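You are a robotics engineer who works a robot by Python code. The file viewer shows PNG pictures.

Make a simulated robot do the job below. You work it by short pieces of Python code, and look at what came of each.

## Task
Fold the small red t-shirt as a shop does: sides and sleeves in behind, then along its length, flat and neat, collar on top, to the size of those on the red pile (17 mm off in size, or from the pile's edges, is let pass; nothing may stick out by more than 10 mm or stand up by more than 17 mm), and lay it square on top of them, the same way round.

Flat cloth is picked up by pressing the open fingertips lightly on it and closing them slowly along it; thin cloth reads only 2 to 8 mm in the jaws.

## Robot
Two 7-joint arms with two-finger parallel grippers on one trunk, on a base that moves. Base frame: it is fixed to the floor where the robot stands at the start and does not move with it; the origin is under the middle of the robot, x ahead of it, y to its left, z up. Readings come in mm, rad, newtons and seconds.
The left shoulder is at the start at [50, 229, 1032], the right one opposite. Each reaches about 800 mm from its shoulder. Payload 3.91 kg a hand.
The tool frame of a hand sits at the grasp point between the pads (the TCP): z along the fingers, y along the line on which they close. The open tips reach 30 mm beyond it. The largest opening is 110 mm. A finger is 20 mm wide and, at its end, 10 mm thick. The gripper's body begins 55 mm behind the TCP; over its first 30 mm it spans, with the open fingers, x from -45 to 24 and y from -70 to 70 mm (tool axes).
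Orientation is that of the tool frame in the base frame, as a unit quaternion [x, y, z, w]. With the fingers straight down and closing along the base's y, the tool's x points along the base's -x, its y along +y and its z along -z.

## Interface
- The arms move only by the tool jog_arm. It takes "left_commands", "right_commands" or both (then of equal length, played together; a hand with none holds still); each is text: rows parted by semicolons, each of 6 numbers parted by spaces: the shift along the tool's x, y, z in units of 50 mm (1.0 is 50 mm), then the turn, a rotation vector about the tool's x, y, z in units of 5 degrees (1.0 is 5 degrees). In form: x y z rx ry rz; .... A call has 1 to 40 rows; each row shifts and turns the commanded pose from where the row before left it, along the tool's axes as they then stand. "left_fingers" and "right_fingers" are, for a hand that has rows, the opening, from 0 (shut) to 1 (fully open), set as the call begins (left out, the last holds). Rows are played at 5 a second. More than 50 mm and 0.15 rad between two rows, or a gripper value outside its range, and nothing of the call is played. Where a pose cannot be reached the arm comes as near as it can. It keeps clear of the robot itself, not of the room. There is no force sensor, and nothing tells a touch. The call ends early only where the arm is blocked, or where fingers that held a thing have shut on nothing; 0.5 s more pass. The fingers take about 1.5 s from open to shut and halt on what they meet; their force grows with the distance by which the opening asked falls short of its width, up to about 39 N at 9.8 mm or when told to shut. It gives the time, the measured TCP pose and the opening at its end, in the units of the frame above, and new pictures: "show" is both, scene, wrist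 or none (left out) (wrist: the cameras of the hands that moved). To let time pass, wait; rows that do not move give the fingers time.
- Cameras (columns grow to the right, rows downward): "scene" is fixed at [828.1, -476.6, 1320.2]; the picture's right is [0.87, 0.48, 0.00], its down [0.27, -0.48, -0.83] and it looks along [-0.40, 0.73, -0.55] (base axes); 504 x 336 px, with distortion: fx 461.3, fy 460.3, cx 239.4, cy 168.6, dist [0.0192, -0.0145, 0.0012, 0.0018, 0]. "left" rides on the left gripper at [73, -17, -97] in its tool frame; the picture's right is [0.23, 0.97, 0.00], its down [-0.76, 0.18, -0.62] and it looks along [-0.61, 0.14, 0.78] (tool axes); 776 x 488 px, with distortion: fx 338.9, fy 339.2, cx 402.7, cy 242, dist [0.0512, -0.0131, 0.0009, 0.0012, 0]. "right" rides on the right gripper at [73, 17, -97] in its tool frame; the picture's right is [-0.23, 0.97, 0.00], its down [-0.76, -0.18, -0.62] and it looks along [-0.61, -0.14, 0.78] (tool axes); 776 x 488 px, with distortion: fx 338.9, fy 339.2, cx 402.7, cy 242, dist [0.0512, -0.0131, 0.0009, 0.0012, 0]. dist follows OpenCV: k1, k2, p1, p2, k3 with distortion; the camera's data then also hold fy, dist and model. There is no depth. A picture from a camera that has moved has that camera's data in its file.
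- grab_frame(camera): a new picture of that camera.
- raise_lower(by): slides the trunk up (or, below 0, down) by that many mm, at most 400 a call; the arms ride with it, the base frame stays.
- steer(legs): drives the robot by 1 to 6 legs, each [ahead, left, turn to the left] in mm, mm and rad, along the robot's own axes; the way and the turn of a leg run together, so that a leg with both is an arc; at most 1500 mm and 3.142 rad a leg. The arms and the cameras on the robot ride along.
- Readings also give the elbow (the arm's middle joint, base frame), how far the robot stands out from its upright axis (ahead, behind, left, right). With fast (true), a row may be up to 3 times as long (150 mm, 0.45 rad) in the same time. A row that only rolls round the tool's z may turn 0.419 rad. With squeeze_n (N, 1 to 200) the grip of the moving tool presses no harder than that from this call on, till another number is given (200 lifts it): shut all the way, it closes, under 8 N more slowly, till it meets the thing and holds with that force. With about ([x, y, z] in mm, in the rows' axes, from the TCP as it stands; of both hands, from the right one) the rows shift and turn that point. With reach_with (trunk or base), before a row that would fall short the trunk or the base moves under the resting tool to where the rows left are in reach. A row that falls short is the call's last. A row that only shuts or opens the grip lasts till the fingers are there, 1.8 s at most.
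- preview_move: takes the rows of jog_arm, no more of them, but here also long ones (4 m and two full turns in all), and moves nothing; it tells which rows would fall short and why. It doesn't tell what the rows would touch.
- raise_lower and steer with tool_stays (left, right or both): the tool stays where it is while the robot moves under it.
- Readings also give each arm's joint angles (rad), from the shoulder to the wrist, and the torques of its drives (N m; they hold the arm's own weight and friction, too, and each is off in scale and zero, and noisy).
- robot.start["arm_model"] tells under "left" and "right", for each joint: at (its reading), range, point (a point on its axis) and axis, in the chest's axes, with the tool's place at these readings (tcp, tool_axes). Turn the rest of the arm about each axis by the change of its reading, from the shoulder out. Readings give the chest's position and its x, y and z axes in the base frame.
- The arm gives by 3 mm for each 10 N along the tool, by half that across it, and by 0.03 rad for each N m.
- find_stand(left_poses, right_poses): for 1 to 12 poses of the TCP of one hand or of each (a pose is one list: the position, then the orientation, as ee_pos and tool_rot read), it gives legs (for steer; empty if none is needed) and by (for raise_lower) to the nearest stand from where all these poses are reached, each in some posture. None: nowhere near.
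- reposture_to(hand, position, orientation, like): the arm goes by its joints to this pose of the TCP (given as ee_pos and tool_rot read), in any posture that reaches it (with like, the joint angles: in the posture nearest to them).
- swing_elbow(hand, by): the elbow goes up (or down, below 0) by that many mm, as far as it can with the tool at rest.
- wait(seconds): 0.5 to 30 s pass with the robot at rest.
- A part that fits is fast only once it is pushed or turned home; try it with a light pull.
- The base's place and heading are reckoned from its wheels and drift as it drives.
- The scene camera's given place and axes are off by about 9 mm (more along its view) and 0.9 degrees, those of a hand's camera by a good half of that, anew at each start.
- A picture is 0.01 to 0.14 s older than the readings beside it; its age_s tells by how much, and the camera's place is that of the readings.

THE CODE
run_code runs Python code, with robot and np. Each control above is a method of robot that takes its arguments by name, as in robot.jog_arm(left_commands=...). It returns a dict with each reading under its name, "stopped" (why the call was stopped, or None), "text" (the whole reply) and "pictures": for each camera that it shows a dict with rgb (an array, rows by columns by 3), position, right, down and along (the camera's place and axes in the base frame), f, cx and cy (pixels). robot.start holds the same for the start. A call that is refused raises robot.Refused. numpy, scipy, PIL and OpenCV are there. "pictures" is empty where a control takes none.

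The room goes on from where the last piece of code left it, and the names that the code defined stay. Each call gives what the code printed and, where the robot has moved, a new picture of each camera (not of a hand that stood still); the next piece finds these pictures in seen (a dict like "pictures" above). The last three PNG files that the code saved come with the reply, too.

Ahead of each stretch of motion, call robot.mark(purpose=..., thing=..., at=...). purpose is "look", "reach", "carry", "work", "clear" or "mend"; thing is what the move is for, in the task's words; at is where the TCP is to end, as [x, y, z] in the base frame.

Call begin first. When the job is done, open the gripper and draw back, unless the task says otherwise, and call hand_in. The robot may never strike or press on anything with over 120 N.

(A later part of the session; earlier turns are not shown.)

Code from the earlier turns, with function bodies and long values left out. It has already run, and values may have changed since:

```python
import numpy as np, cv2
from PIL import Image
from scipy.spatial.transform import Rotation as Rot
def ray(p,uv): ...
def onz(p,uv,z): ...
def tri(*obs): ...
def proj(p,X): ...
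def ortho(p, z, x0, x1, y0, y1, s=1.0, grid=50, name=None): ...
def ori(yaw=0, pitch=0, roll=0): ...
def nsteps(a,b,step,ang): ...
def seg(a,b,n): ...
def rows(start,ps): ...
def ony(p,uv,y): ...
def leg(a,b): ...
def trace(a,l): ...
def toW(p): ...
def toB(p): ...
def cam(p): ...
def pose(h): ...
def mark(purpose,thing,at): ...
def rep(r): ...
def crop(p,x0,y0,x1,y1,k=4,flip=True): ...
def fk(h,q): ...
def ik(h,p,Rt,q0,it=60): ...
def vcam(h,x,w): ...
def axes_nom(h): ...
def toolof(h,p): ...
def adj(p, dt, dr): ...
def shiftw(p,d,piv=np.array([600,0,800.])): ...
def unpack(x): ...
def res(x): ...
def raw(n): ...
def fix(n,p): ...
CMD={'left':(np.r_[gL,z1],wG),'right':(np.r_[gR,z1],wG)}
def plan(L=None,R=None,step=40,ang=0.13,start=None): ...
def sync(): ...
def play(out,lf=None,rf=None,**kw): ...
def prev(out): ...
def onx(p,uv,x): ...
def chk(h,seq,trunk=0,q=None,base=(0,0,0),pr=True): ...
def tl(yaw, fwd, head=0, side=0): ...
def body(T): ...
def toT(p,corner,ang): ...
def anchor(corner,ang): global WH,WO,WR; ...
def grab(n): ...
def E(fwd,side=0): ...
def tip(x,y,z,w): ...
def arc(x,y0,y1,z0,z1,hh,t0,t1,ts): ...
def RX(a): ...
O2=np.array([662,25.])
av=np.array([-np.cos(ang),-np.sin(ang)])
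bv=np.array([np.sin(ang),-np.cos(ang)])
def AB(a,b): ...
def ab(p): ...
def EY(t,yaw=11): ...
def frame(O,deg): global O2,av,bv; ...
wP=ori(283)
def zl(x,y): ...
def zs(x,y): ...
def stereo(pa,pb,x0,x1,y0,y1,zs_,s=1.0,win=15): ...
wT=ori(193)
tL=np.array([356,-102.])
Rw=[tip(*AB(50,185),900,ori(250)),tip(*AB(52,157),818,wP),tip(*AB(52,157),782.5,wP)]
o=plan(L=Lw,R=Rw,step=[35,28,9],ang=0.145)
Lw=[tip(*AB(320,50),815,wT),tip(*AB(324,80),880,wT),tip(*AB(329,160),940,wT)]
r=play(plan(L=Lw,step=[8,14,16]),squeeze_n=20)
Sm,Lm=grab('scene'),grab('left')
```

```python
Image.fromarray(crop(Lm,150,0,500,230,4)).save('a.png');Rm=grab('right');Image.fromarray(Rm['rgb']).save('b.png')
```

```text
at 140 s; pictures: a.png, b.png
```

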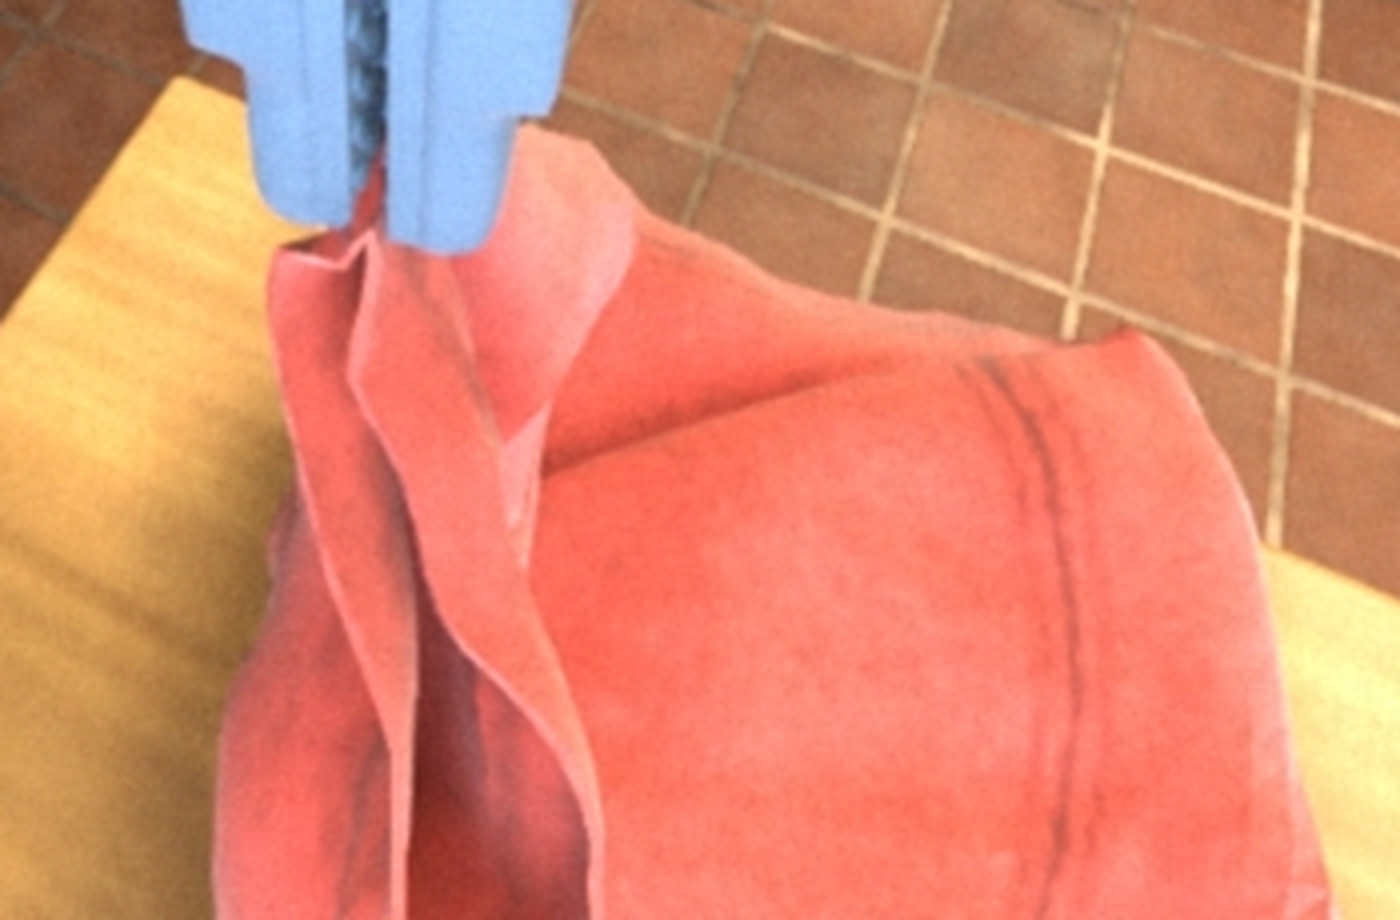

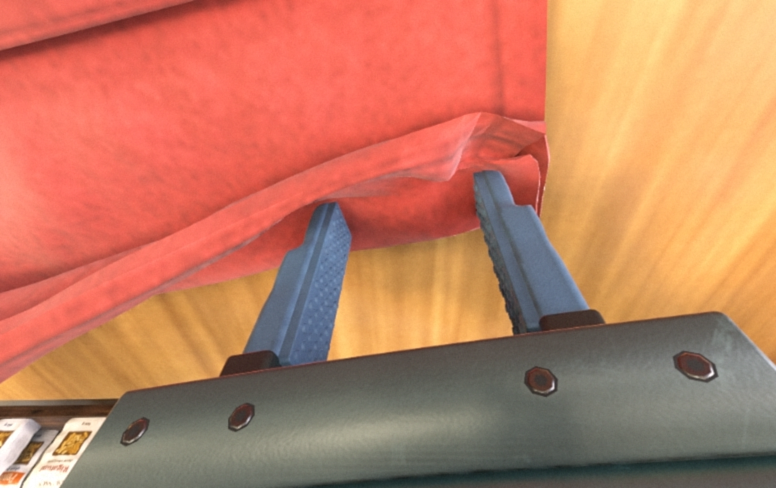

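```python
Lw=[tip(*AB(333,205),922,RX(4)*ori(190)),tip(*AB(334,178),932,ori(195)),tip(*AB(335,140),927,RX(-3)*ori(205)),tip(*AB(335,105),912,RX(-6)*ori(217)),tip(*AB(335,75),889,RX(-9)*ori(228)),tip(*AB(335,52),859,RX(-11)*ori(237)),tip(*AB(335,37),826,RX(-12)*ori(243))]
o=plan(L=Lw,step=13);prev(o)
mark('mend','small red t-shirt',Lw[-1][0])
r=play(o)
Lk,Rk,Sk=grab('left'),grab('right'),grab('scene')
Image.fromarray(crop(Lk,220,20,700,330,3)).save('b.png')
Image.fromarray(np.hstack([ortho(p,790,230,740,-290,70,1.6,50) for p in(Lk,Rk,Sk)])).save('a.png')
```

```text
every row is in reach
t 145.7 stopped: None
  left [337.1 -90.5 854.8] z [ 0.   -0.2  -0.98] y [ 0.89 -0.45  0.09] w 2.1 q [1.862, 0.529, -2.077, 1.201, -1.089, 1.517, 0.075] elb [ 196. -309. 1101.]
  right [ 640.5 -150.1  814.2] z [-0.    0.01 -1.  ] y [0.97 0.23 0.  ] w 55.1 q [1.838, 0.367, -2.019, 1.595, -1.321, 1.222, 0.901] elb [ 888. -290. 1101.]
  base [ 561.5 -630.2    0. ] 90.02 chest [ 565.3 -627.6 1031.2]
   left off aim [-0.9  0.3 -0.5] 0.4 tq [11.76, -0.79, 4.51, -2.84]
at 146 s; pictures: scene, left, b.png, a.png
```

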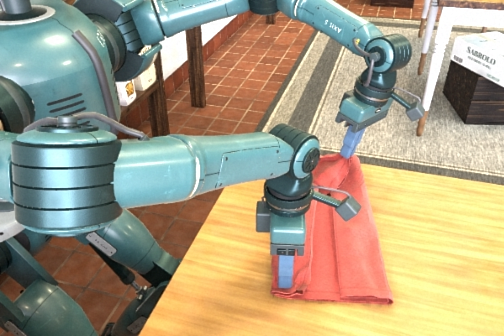

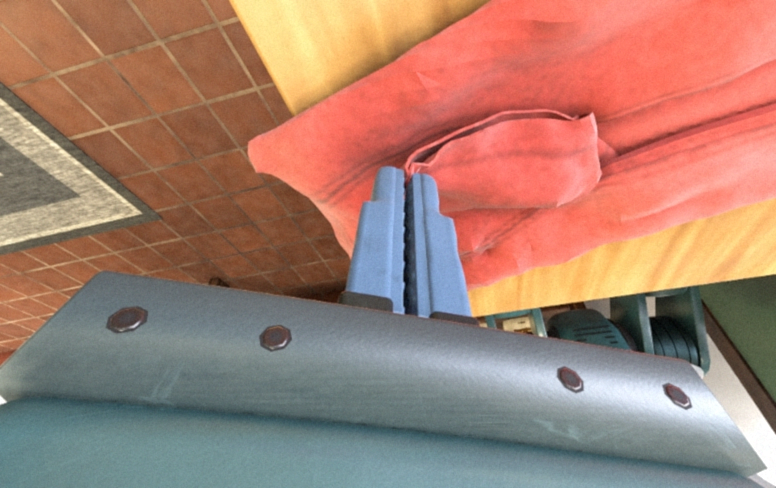

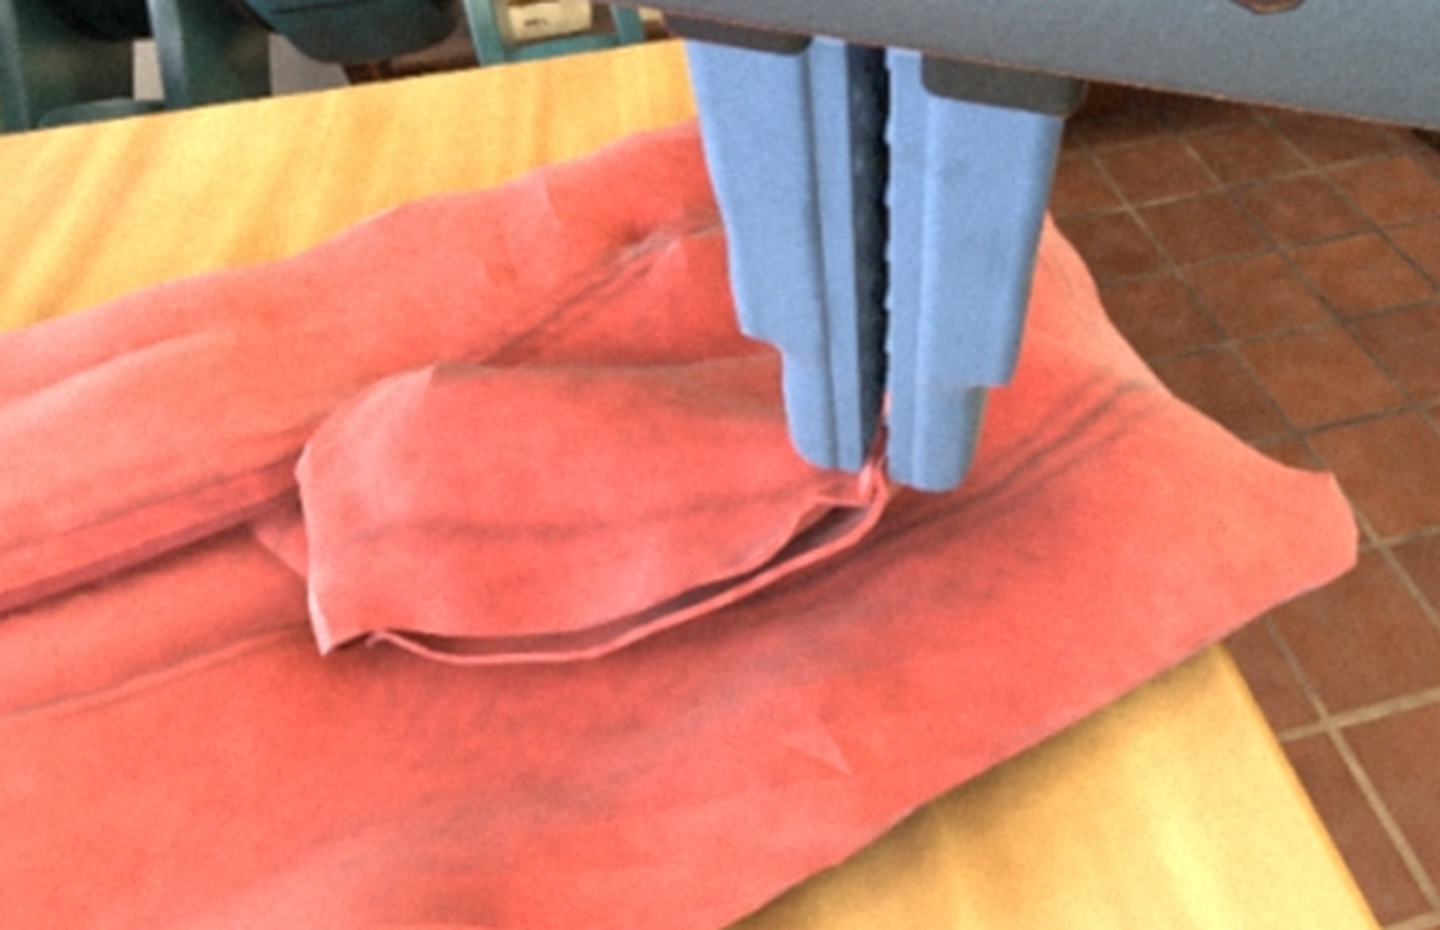

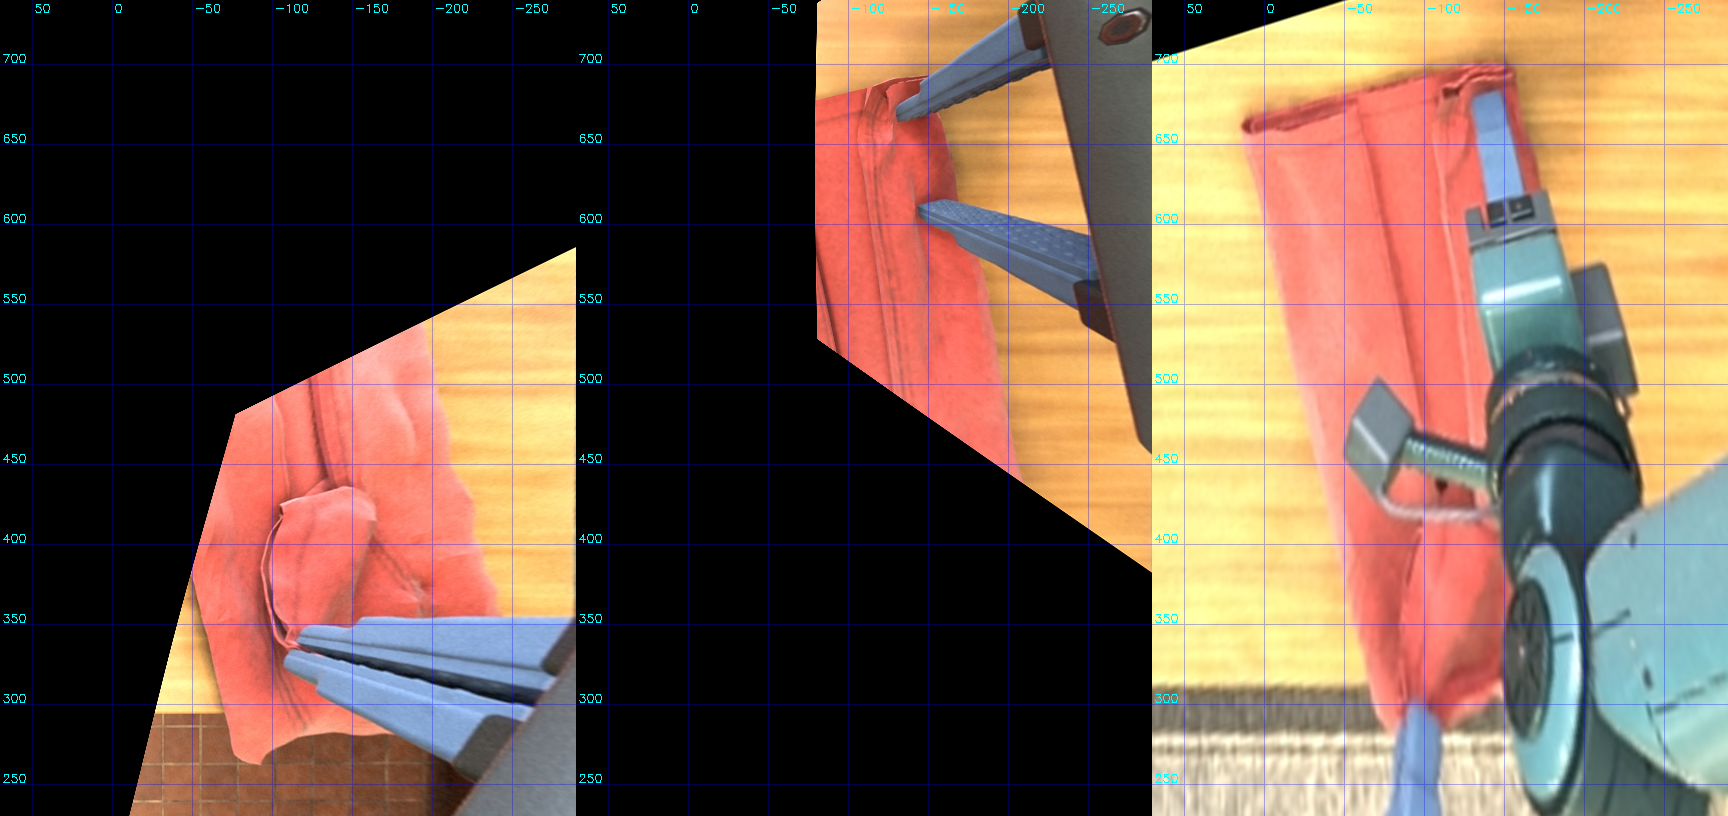

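```python
wF=RX(-12)*ori(243)
r=play(plan(L=[tip(*AB(336,37),801,wF)],step=8))
mark('clear','small red t-shirt',[440,-130,1000])
Lw=[tip(*AB(336,35),802,wF),tip(*AB(336,28),828,wF),([380,-110,930],ori(220)),([440,-140,1000],ori(193))]
Rw=[tip(*AB(52,157),790,wP),tip(*AB(52,157),818,wP),([680,-190,950],ori(245)),([720,-230,1050],RX(14)*ori(205))]
r=play(plan(L=Lw,R=Rw,step=[2.5,12,35,35],ang=0.145),lf=0.6,rf=0.7,squeeze_n=200)
Lk,Rk,Sk=grab('left'),grab('right'),grab('scene')
Image.fromarray(crop(Sk,240,120,440,320,5,False)).save('b.png');Image.fromarray(crop(Lk,250,0,550,260,4)).save('c.png')
Image.fromarray(np.hstack([ortho(p,790,230,740,-290,70,1.6,50) for p in(Lk,Rk,Sk)])).save('a.png')
```

```text
t 146.9 stopped: None
  left [336.  -90.8 830.7] z [ 0.   -0.2  -0.98] y [ 0.89 -0.45  0.09] w 2.1 q [1.819, 0.529, -2.084, 1.203, -1.11, 1.475, 0.073] elb [ 195. -307. 1090.]
  right [ 640.4 -150.   814.2] z [-0.    0.01 -1.  ] y [0.97 0.23 0.  ] w 55.1 q [1.838, 0.367, -2.019, 1.595, -1.321, 1.222, 0.901] elb [ 888. -290. 1101.]
  base [ 561.5 -630.2    0. ] 90.02 chest [ 565.3 -627.5 1031.2]
   left off aim [-1.   0.2  0.4] 0.4 tq [12.39, -0.59, 4.77, -2.71]
t 150.8 stopped: None
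  left [ 438.5 -139.8 1000. ] z [-0. -0. -1.] y [ 0.22 -0.97  0.  ] w 66.4 q [2.103, 0.489, -1.845, 1.485, -1.107, 1.607, -0.407] elb [ 208. -331. 1171.]
  right [ 719.8 -230.3 1049.3] z [-0.    0.24 -0.97] y [ 0.42 -0.88 -0.22] w 77.1 q [2.499, 0.709, -1.977, 1.97, -1.075, 1.449, 2.258] elb [ 982. -423. 1225.]
  base [ 561.5 -630.2    0. ] 90.02 chest [ 565.2 -627.1 1031.5]
   left off aim [-1.5  0.2  0. ] 0.1 tq [10.32, -0.66, 5.55, -3.48]
   right off aim [-0.2 -0.3 -0.7] 0.3 tq [9.16, -1.9, 4.98, -3.94]
at 151 s; pictures: scene, right, left, b.png, c.png, a.png
```

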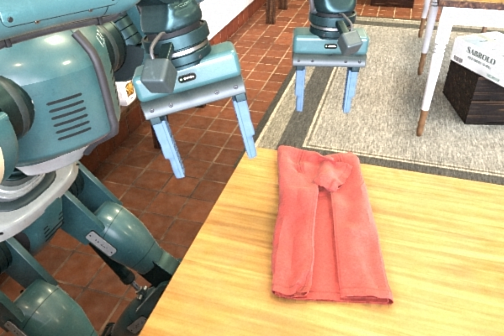

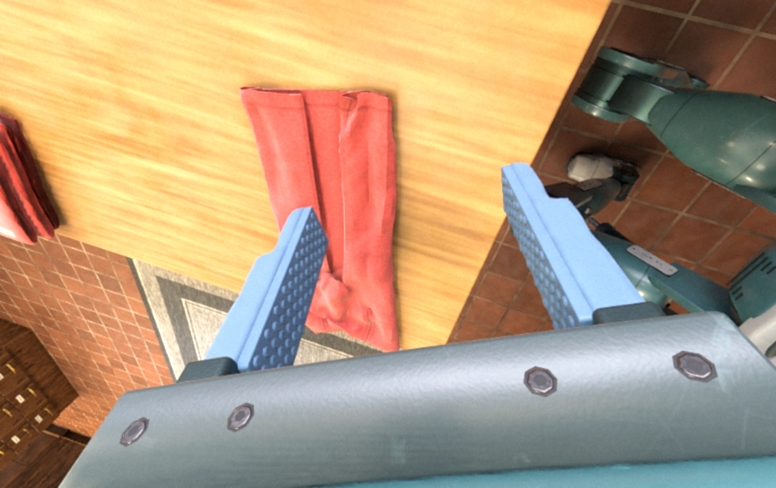

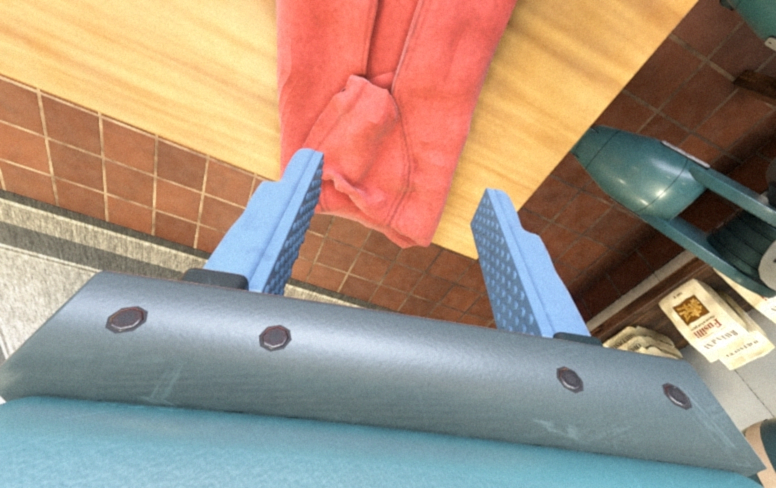

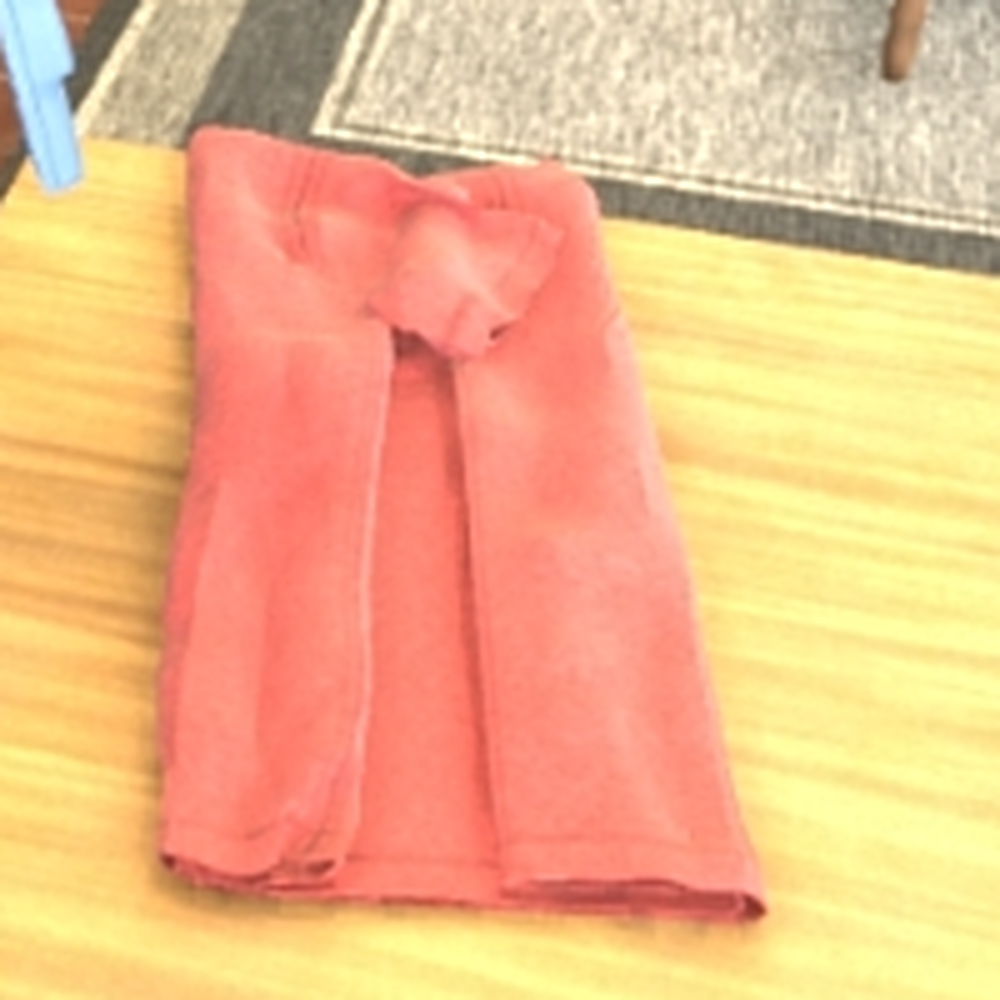

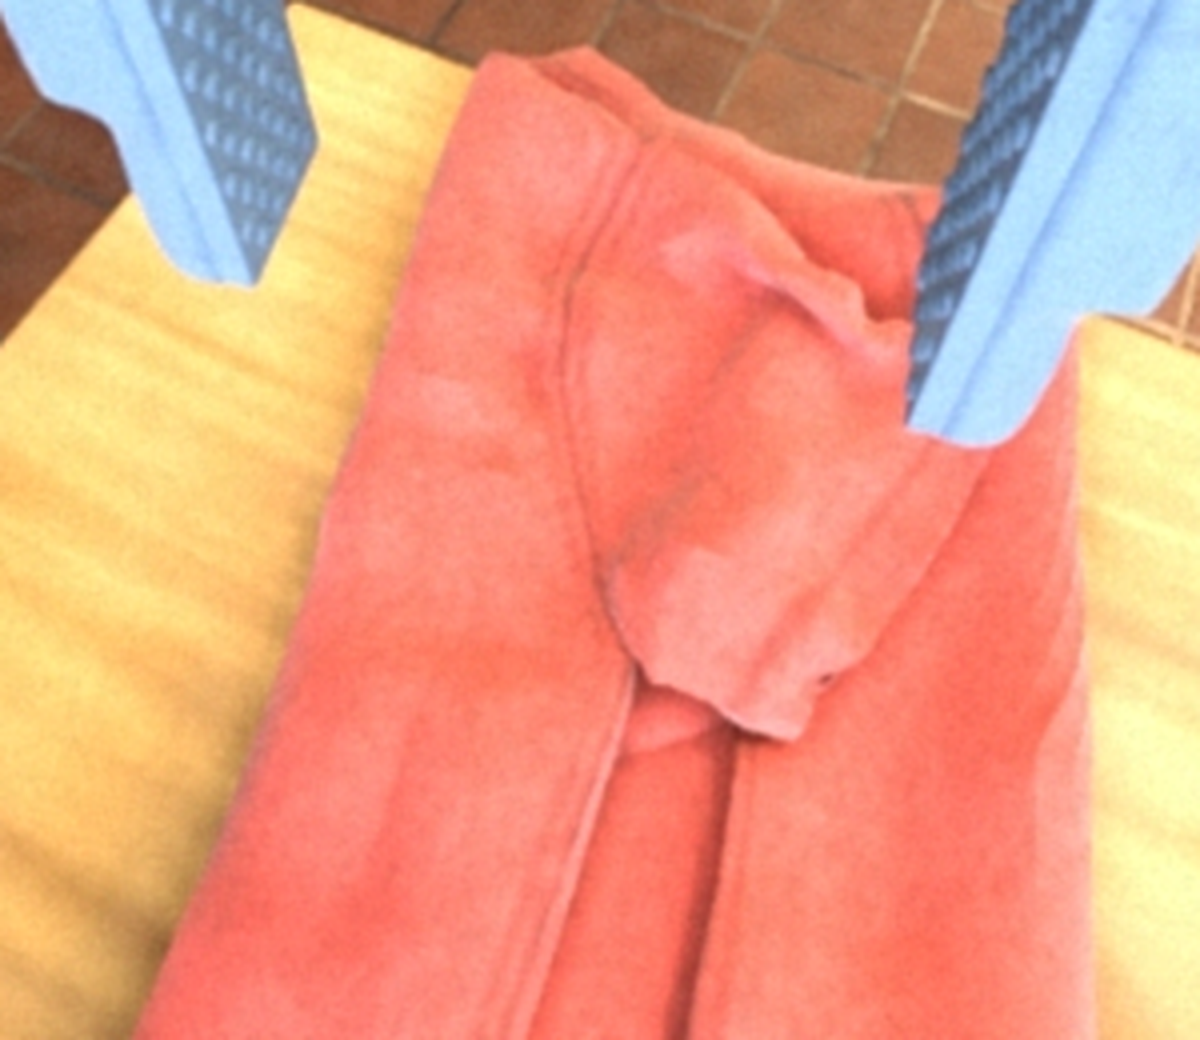

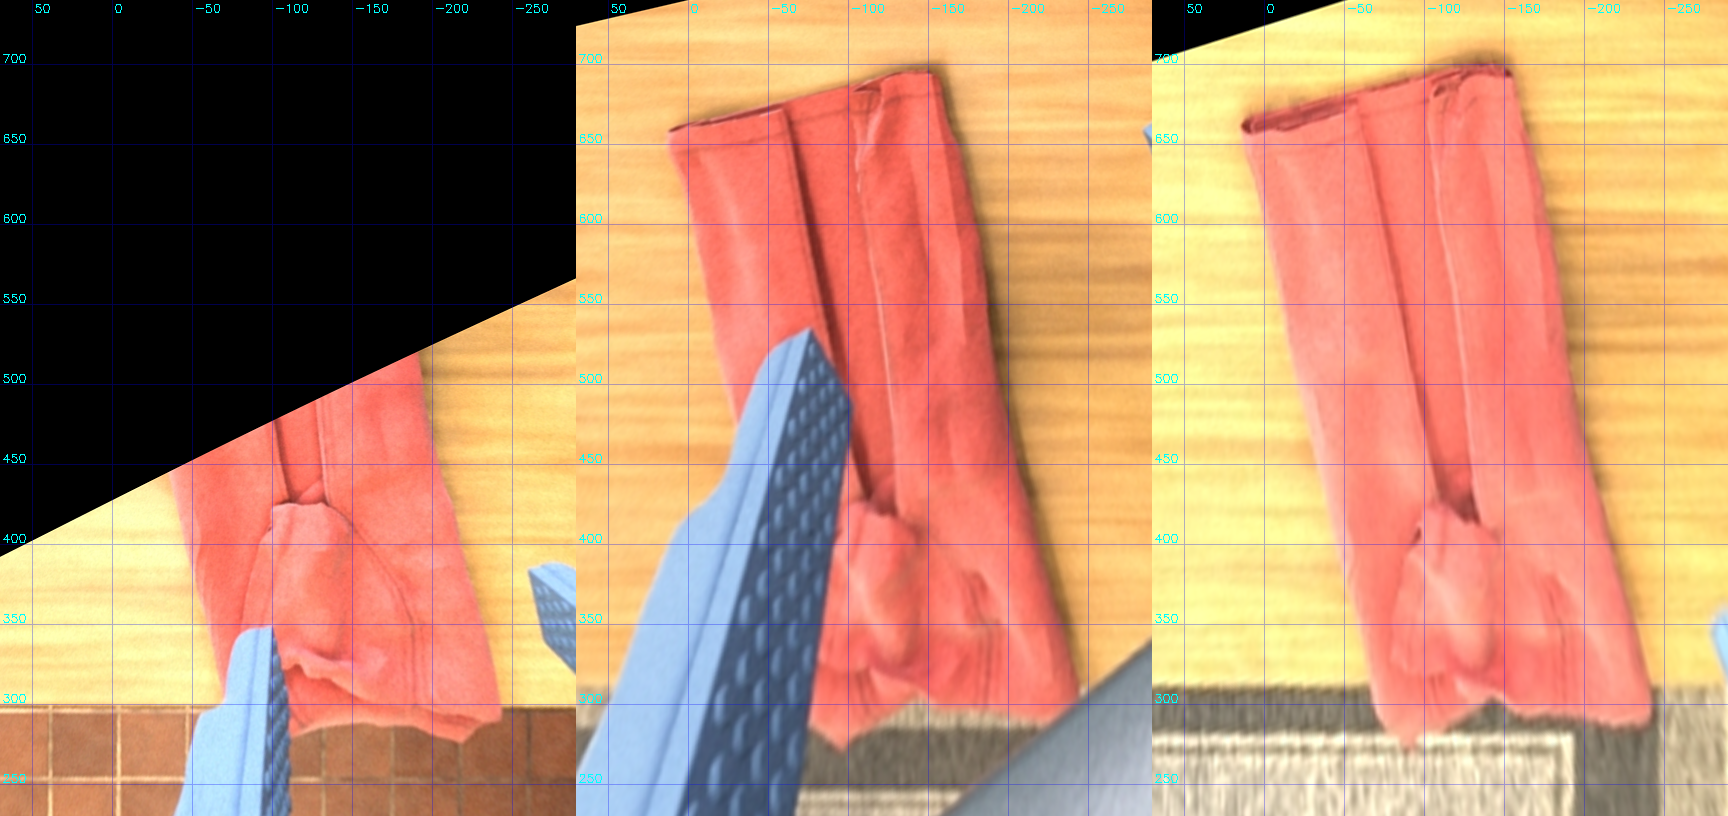

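```python
pl,pr=AB(335,150),AB(165,153)
Lw=[tip(*AB(320,148),880,ori(262)),tip(*pl,815,wP),tip(*pl,784,wP),tip(*pl,783.9,wP),tip(*pl,815,wP),tip(*AB(320,120),900,wP)]
Rw=[tip(*AB(135,165),880,ori(266)),tip(*pr,815,wP),tip(*pr,782,wP),tip(*pr,781.9,wP),tip(*pr,815,wP),tip(*AB(130,150),900,wP)]
o=plan(L=Lw,R=Rw,step=[35,30,8,0.04,12,35],ang=0.145);print(len(o['left']));prev(o)
```

```text
26
every row is in reach
at 151 s; pictures: scene
```

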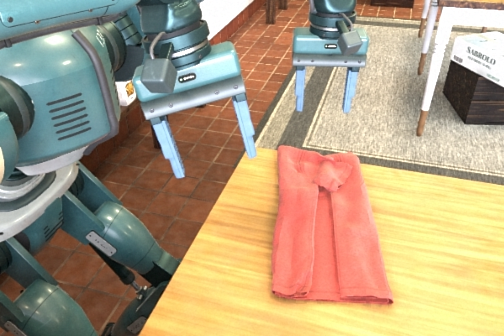

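```python
mark('work','small red t-shirt',Lw[2][0])
r=play(o,lf=0.55,rf=0.55)
Lk,Rk,Sk=grab('left'),grab('right'),grab('scene')
Image.fromarray(np.hstack([ortho(p,790,230,740,-290,70,1.6,50) for p in(Lk,Rk,Sk)])).save('a.png')
```

```text
t 156.6 stopped: None
  left [ 370.8 -174.3  930.6] z [ 0.  0. -1.] y [0.97 0.22 0.  ] w 60.5 q [2.166, 0.721, -2.072, 1.784, -1.154, 1.407, 1.141] elb [ 146. -369. 1161.]
  right [ 563.6 -160.7  930.1] z [ 0.  0. -1.] y [0.97 0.22 0.  ] w 60.1 q [1.988, 0.182, -1.855, 1.443, -1.136, 1.438, 0.946] elb [ 832. -294. 1152.]
  base [ 561.5 -630.2    0. ] 90.02 chest [ 565.3 -627.5 1032.1]
   left off aim [-0.8  0.1  0.6] 0.2 tq [9.07, -2.0, 4.77, -3.01]
   right off aim [ 0.2 -0.5  0.1] 0.1 tq [13.29, 0.19, 5.63, -3.0]
at 157 s; pictures: scene, right, left, a.png
```

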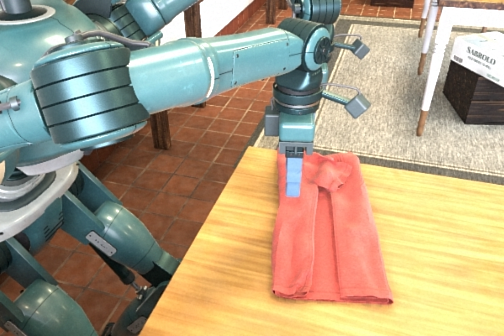

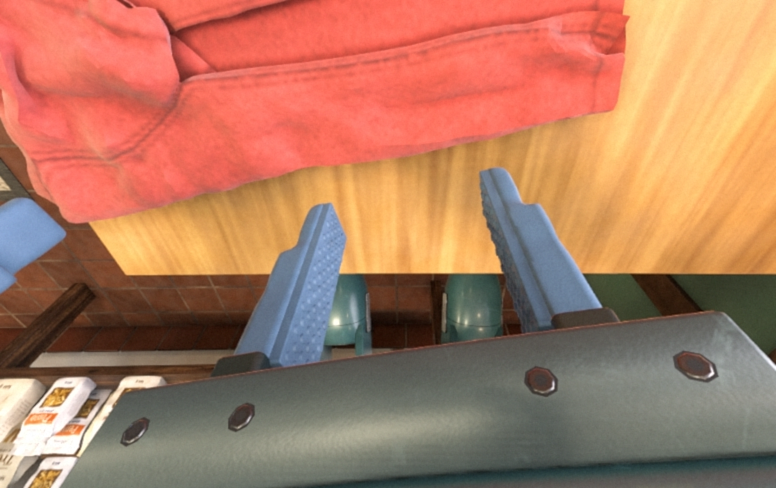

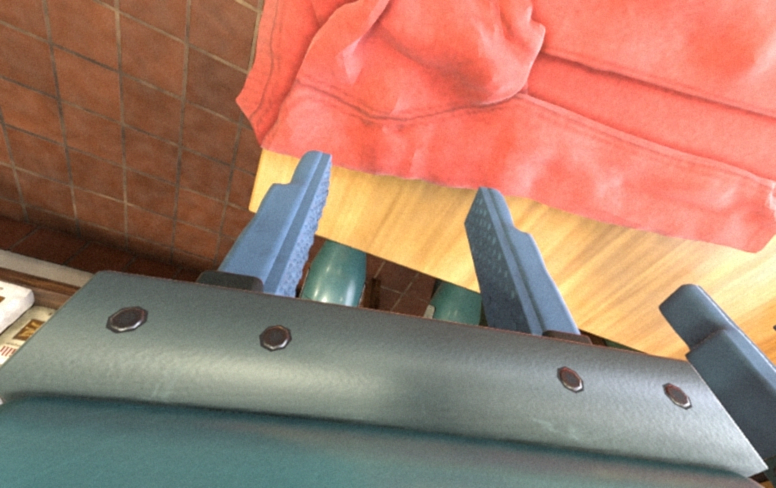

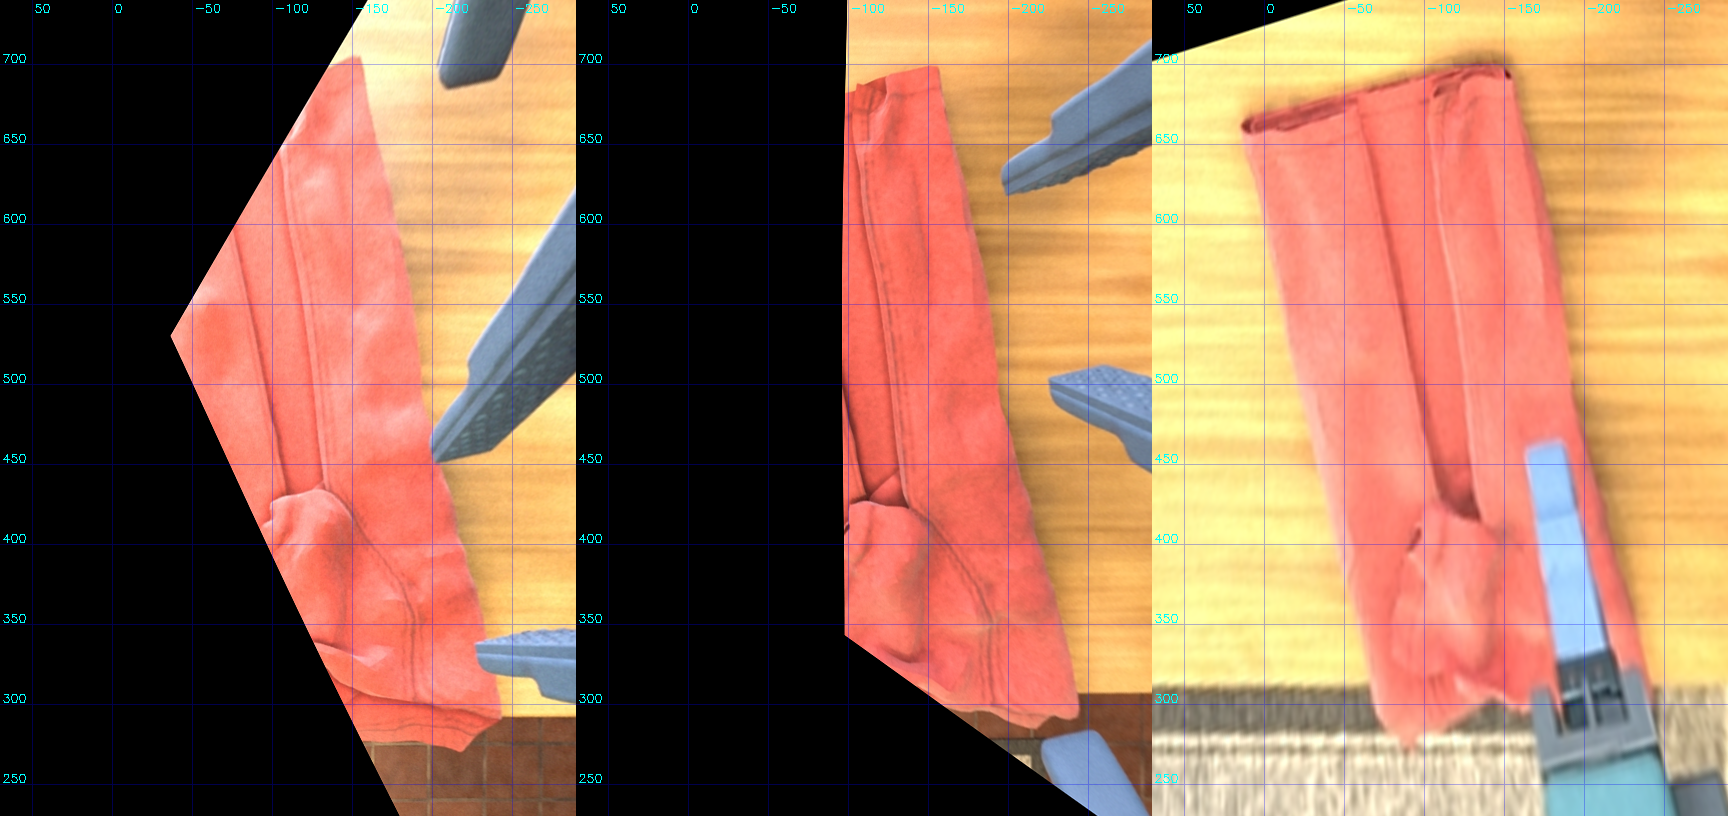

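```python
def orthoAB(p,z,a0,a1,b0,b1,s=2.0):
    A_,B_=np.meshgrid(np.arange(a0,a1,1/s),np.arange(b0,b1,1/s),indexing='ij')
    XY=O2+A_[...,None]*av+B_[...,None]*bv
    uv=proj(p,np.c_[XY.reshape(-1,2),np.broadcast_to(z,A_.shape).ravel()]).astype(np.float32)
    return cv2.remap(p['rgb'],uv[:,0].reshape(A_.shape),uv[:,1].reshape(A_.shape),cv2.INTER_CUBIC)
def hmap(pairs,box,zs_,s=1.0,sig=6):
    sc=[]
    for z in zs_:
        t=0
        for pa,pb in pairs:
            im=[]
            for p in(pa,pb):
                u=np.log(orthoAB(p,z,*box,s).astype(np.float32)[...,1]+8);u=cv2.GaussianBlur(u,(0,0),1.0*s)-cv2.GaussianBlur(u,(0,0),4*s);im.append(np.tanh(u/0.03))
            f=lambda u:cv2.GaussianBlur(u,(0,0),sig*s)
            t=t+f(im[0]*im[1])/np.sqrt(f(im[0]**2)*f(im[1]**2)+1e-6)
        sc.append(t/len(pairs))
    sc=np.array(sc);return np.array(zs_)[sc.argmax(0)],sc.max(0)
box=(-10,460,60,200);H,Cf=hmap([(Lk,Rk)],box,np.arange(772,825,1.0))
print('b:   ',list(range(70,190,10)))
for a_ in range(10,440,25): print('%3d'%a_,' '.join(('%4d'%(H[a_+10,b_-60]-777.5) if Cf[a_+10,b_-60]>.45 else '   .') for b_ in range(70,190,10)))
def gridAB(im,box,s,st=20):
    im=im.copy();ov=im.copy()
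    for a_ in range(int(np.ceil(box[0]/50))*50,box[1],50):cv2.line(ov,(0,int((a_-box[0])*s)),(im.shape[1],int((a_-box[0])*s)),(0,0,255));cv2.putText(im,str(a_),(0,int((a_-box[0])*s)),0,.4,(0,0,0))
    for b_ in range(int(np.ceil(box[2]/st))*st,box[3],st):cv2.line(ov,(int((b_-box[2])*s),0),(int((b_-box[2])*s),im.shape[0]),(0,0,255));cv2.putText(im,str(b_),(int((b_-box[2])*s),10),0,.35,(0,0,0))
    return cv2.addWeighted(ov,.3,im,.7,0)
bx=(-20,470,-20,200);Image.fromarray(np.hstack([gridAB(orthoAB(p,788,*bx,2.2),bx,2.2) for p in(Lk,Rk,Sk)])).save('a.png')
```

```text
b:    [70, 80, 90, 100, 110, 120, 130, 140, 150, 160, 170, 180]
 10    .    .   -4   -5    .    .   11   11    .    .   17   16
 35    .   12   10    8    4    0   16   15   14   17   15   13
 60    .   29   26   21   -5    3   18   15   -4   17   17   35
 85   46   44   40   35   13   21   20   19   12   17   17   36
110    .    .    .    6    4   18   17   16   13   16    0    0
135    .    .   30    5    0   17   29   11   14   15   22   -1
160    .   46    4    4   18   18   15   16   17   17    6    0
185    .    .    4    4   18   18   18   17   15   15   45    0
210    .    4   37   19   20   22   21   16   14   13   34    0
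235   12    9    7   23   23   23    .   22   22    .    .    .
260   23   22   23   24    .   18   18    .    .    .   39   -1
285   35   33    .    .   13   13   14   18   18   18    9    .
310    .   24   23   14   13   14   15   19   20    1   15   16
335    0   22   12    .    .    .    .    .    .   13    3   -1
360   17    .    .   19    .   25   11    9    .    .    2   -2
385    2    0    0    .   19    .   15   28    .   43    3   30
410   -5    .    .    .    .    .   25    .    .    .    .   -3
435    .    .    .    .    .    .   -1   -2   -2   34    .    .
at 157 s; pictures: a.png
```

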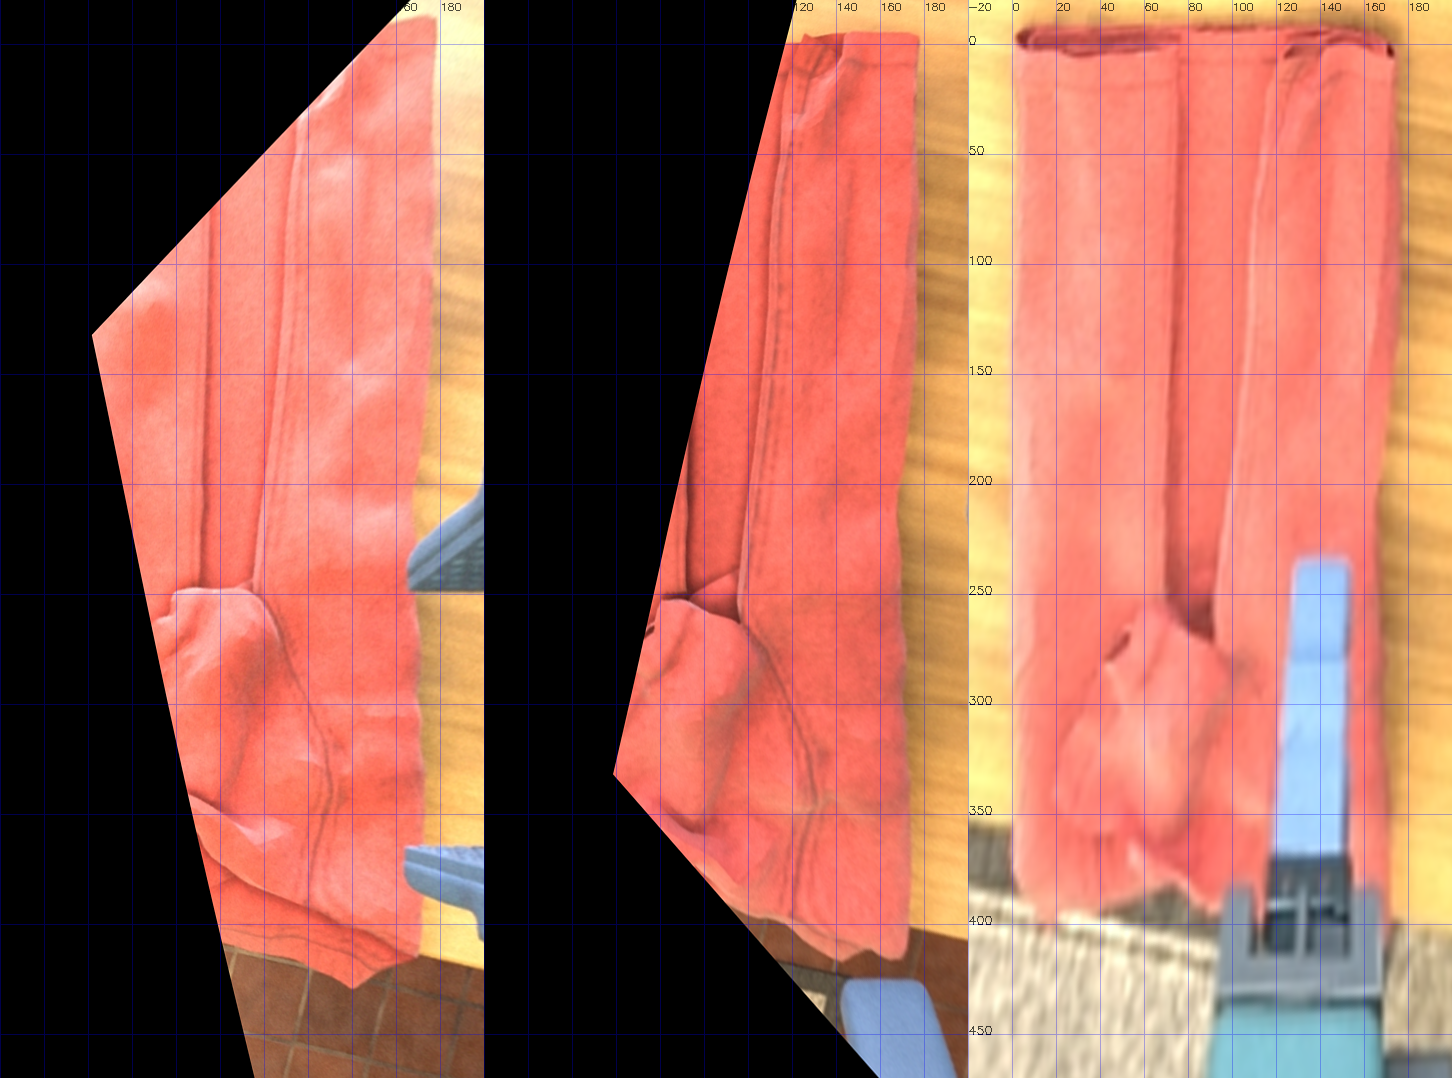

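```python
wX=EY(-4.2,13);c=AB(284,71)
Lw=[tip(*AB(290,80),860,EY(-4,30)),tip(*c,822,wX),tip(*c,788.5,wX)]
Rw=[([640,-180,990],ori(245)),([680,-195,1020],RX(7)*ori(225)),([700,-205,1035],RX(12)*ori(212))]
o=plan(L=Lw,R=Rw,step=[35,30,9],ang=0.145);prev(o)
mark('work','small red t-shirt',Lw[-1][0])
r=play(o,lf=86/110,rf=0.7)
Ln=grab('left');Image.fromarray(Ln['rgb']).save('b.png')
r=play({'left':[CMD['left']]},lf=107/110)
```

```text
every row is in reach
t 160.8 stopped: None
  left [ 394.1 -115.5  820. ] z [ 0.01 -0.07 -1.  ] y [ 0.22 -0.97  0.07] w 86.3 q [1.784, 0.567, -1.967, 1.477, -1.299, 1.344, -0.513] elb [ 185. -310. 1082.]
  right [ 700.1 -204.6 1035.3] z [ 0.    0.21 -0.98] y [ 0.54 -0.83 -0.17] w 77.1 q [2.426, 0.613, -1.991, 1.869, -1.08, 1.417, 2.112] elb [ 958. -398. 1226.]
  base [ 561.5 -630.2    0. ] 90.02 chest [ 565.3 -627.7 1032.2]
   left off aim [-0.9  0.8  1.6] 0.4 tq [10.08, -0.48, 4.35, -2.36]
   right off aim [0.1 0.4 0.3] 0.3 tq [9.65, -1.85, 4.79, -4.24]
t 161.6 stopped: None
  left [ 394.5 -116.2  820.3] z [ 0.02 -0.06 -1.  ] y [ 0.22 -0.97  0.07] w 107.1 q [1.784, 0.569, -1.965, 1.482, -1.299, 1.342, -0.513] elb [ 185. -310. 1082.]
  right [ 700.2 -204.9 1035.2] z [ 0.    0.21 -0.98] y [ 0.54 -0.83 -0.17] w 77.1 q [2.426, 0.613, -1.991, 1.869, -1.08, 1.417, 2.112] elb [ 957. -398. 1226.]
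  base [ 561.5 -630.2    0. ] 90.02 chest [ 565.5 -628.  1032.2]
   left off aim [-0.4  0.1  1.9] 0.6 tq [9.68, 0.11, 4.02, -2.56]
at 162 s; pictures: scene, right, left, b.png
```

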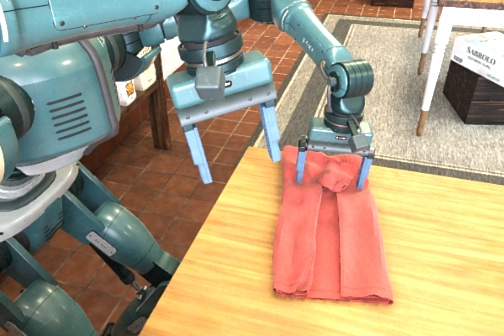

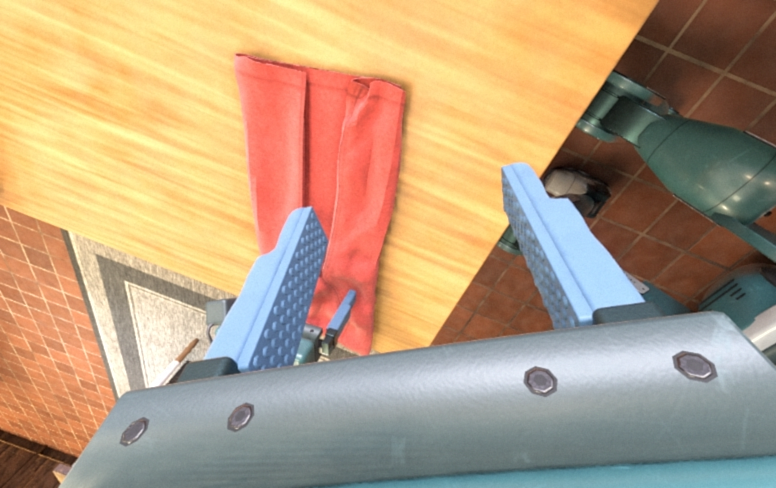

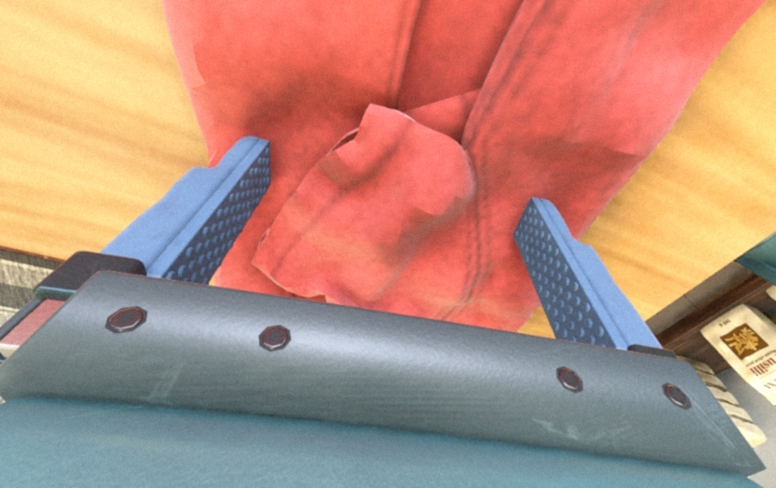

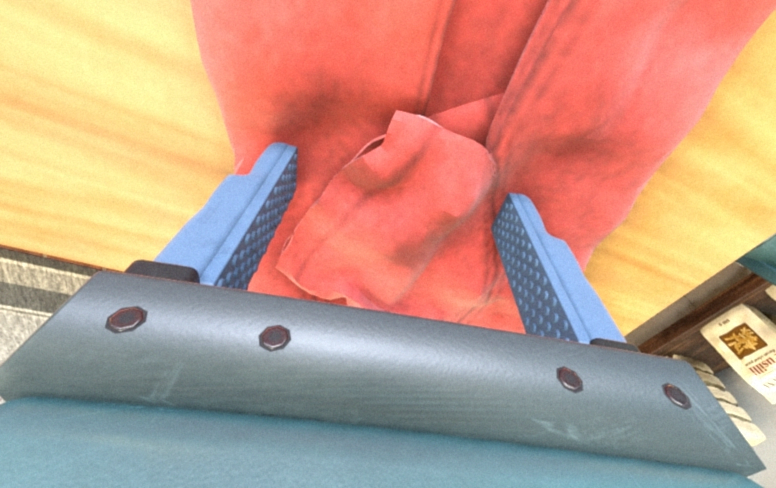

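```python
Lo,Ro,So=grab('left'),grab('right'),grab('scene')
bx=(-30,470,-40,200);Image.fromarray(np.hstack([gridAB(orthoAB(p,787,*bx,2.1),bx,2.1) for p in(Lo,Ro,So)])).save('a.png')
def H_(side,tilt,splay=0,head=90):
    # camera outward; fingers lean ahead by tilt, and inward by splay
    sg=1 if side=='left' else -1
    w=tl(head+180+90*sg,tilt,head)
    ax=w.apply([0,1,0]);z=w.apply([0,0,1]);x=w.apply([1,0,0])
    return Rot.from_rotvec(np.cross(x,z)*np.radians(splay))*w
for sd_ in('left','right'):
    w=H_(sd_,60,12);print(sd_,w.apply([0,0,1]),w.apply([1,0,0]))
q=chk('left',[tip(470,-80,787,ori(150)),tip(540,-59,787,ori(90))],base=(565,-628,90))
```

```text
left [ 0.21  0.85 -0.49] [-0.98  0.18 -0.1 ]
right [-0.21  0.85 -0.49] [ 0.98  0.18 -0.1 ]
left [470. -80. 817.] err 0.0 [ 1.64  0.35 -1.77  1.26 -1.45  1.42 -1.19] elb [ 348.  316. 1049.]
left [540. -59. 817.] err 0.0 [ 1.59  0.1  -1.71  0.97 -1.48  1.47 -2.27] elb [ 360.  240. 1035.]
at 162 s; pictures: a.png
```

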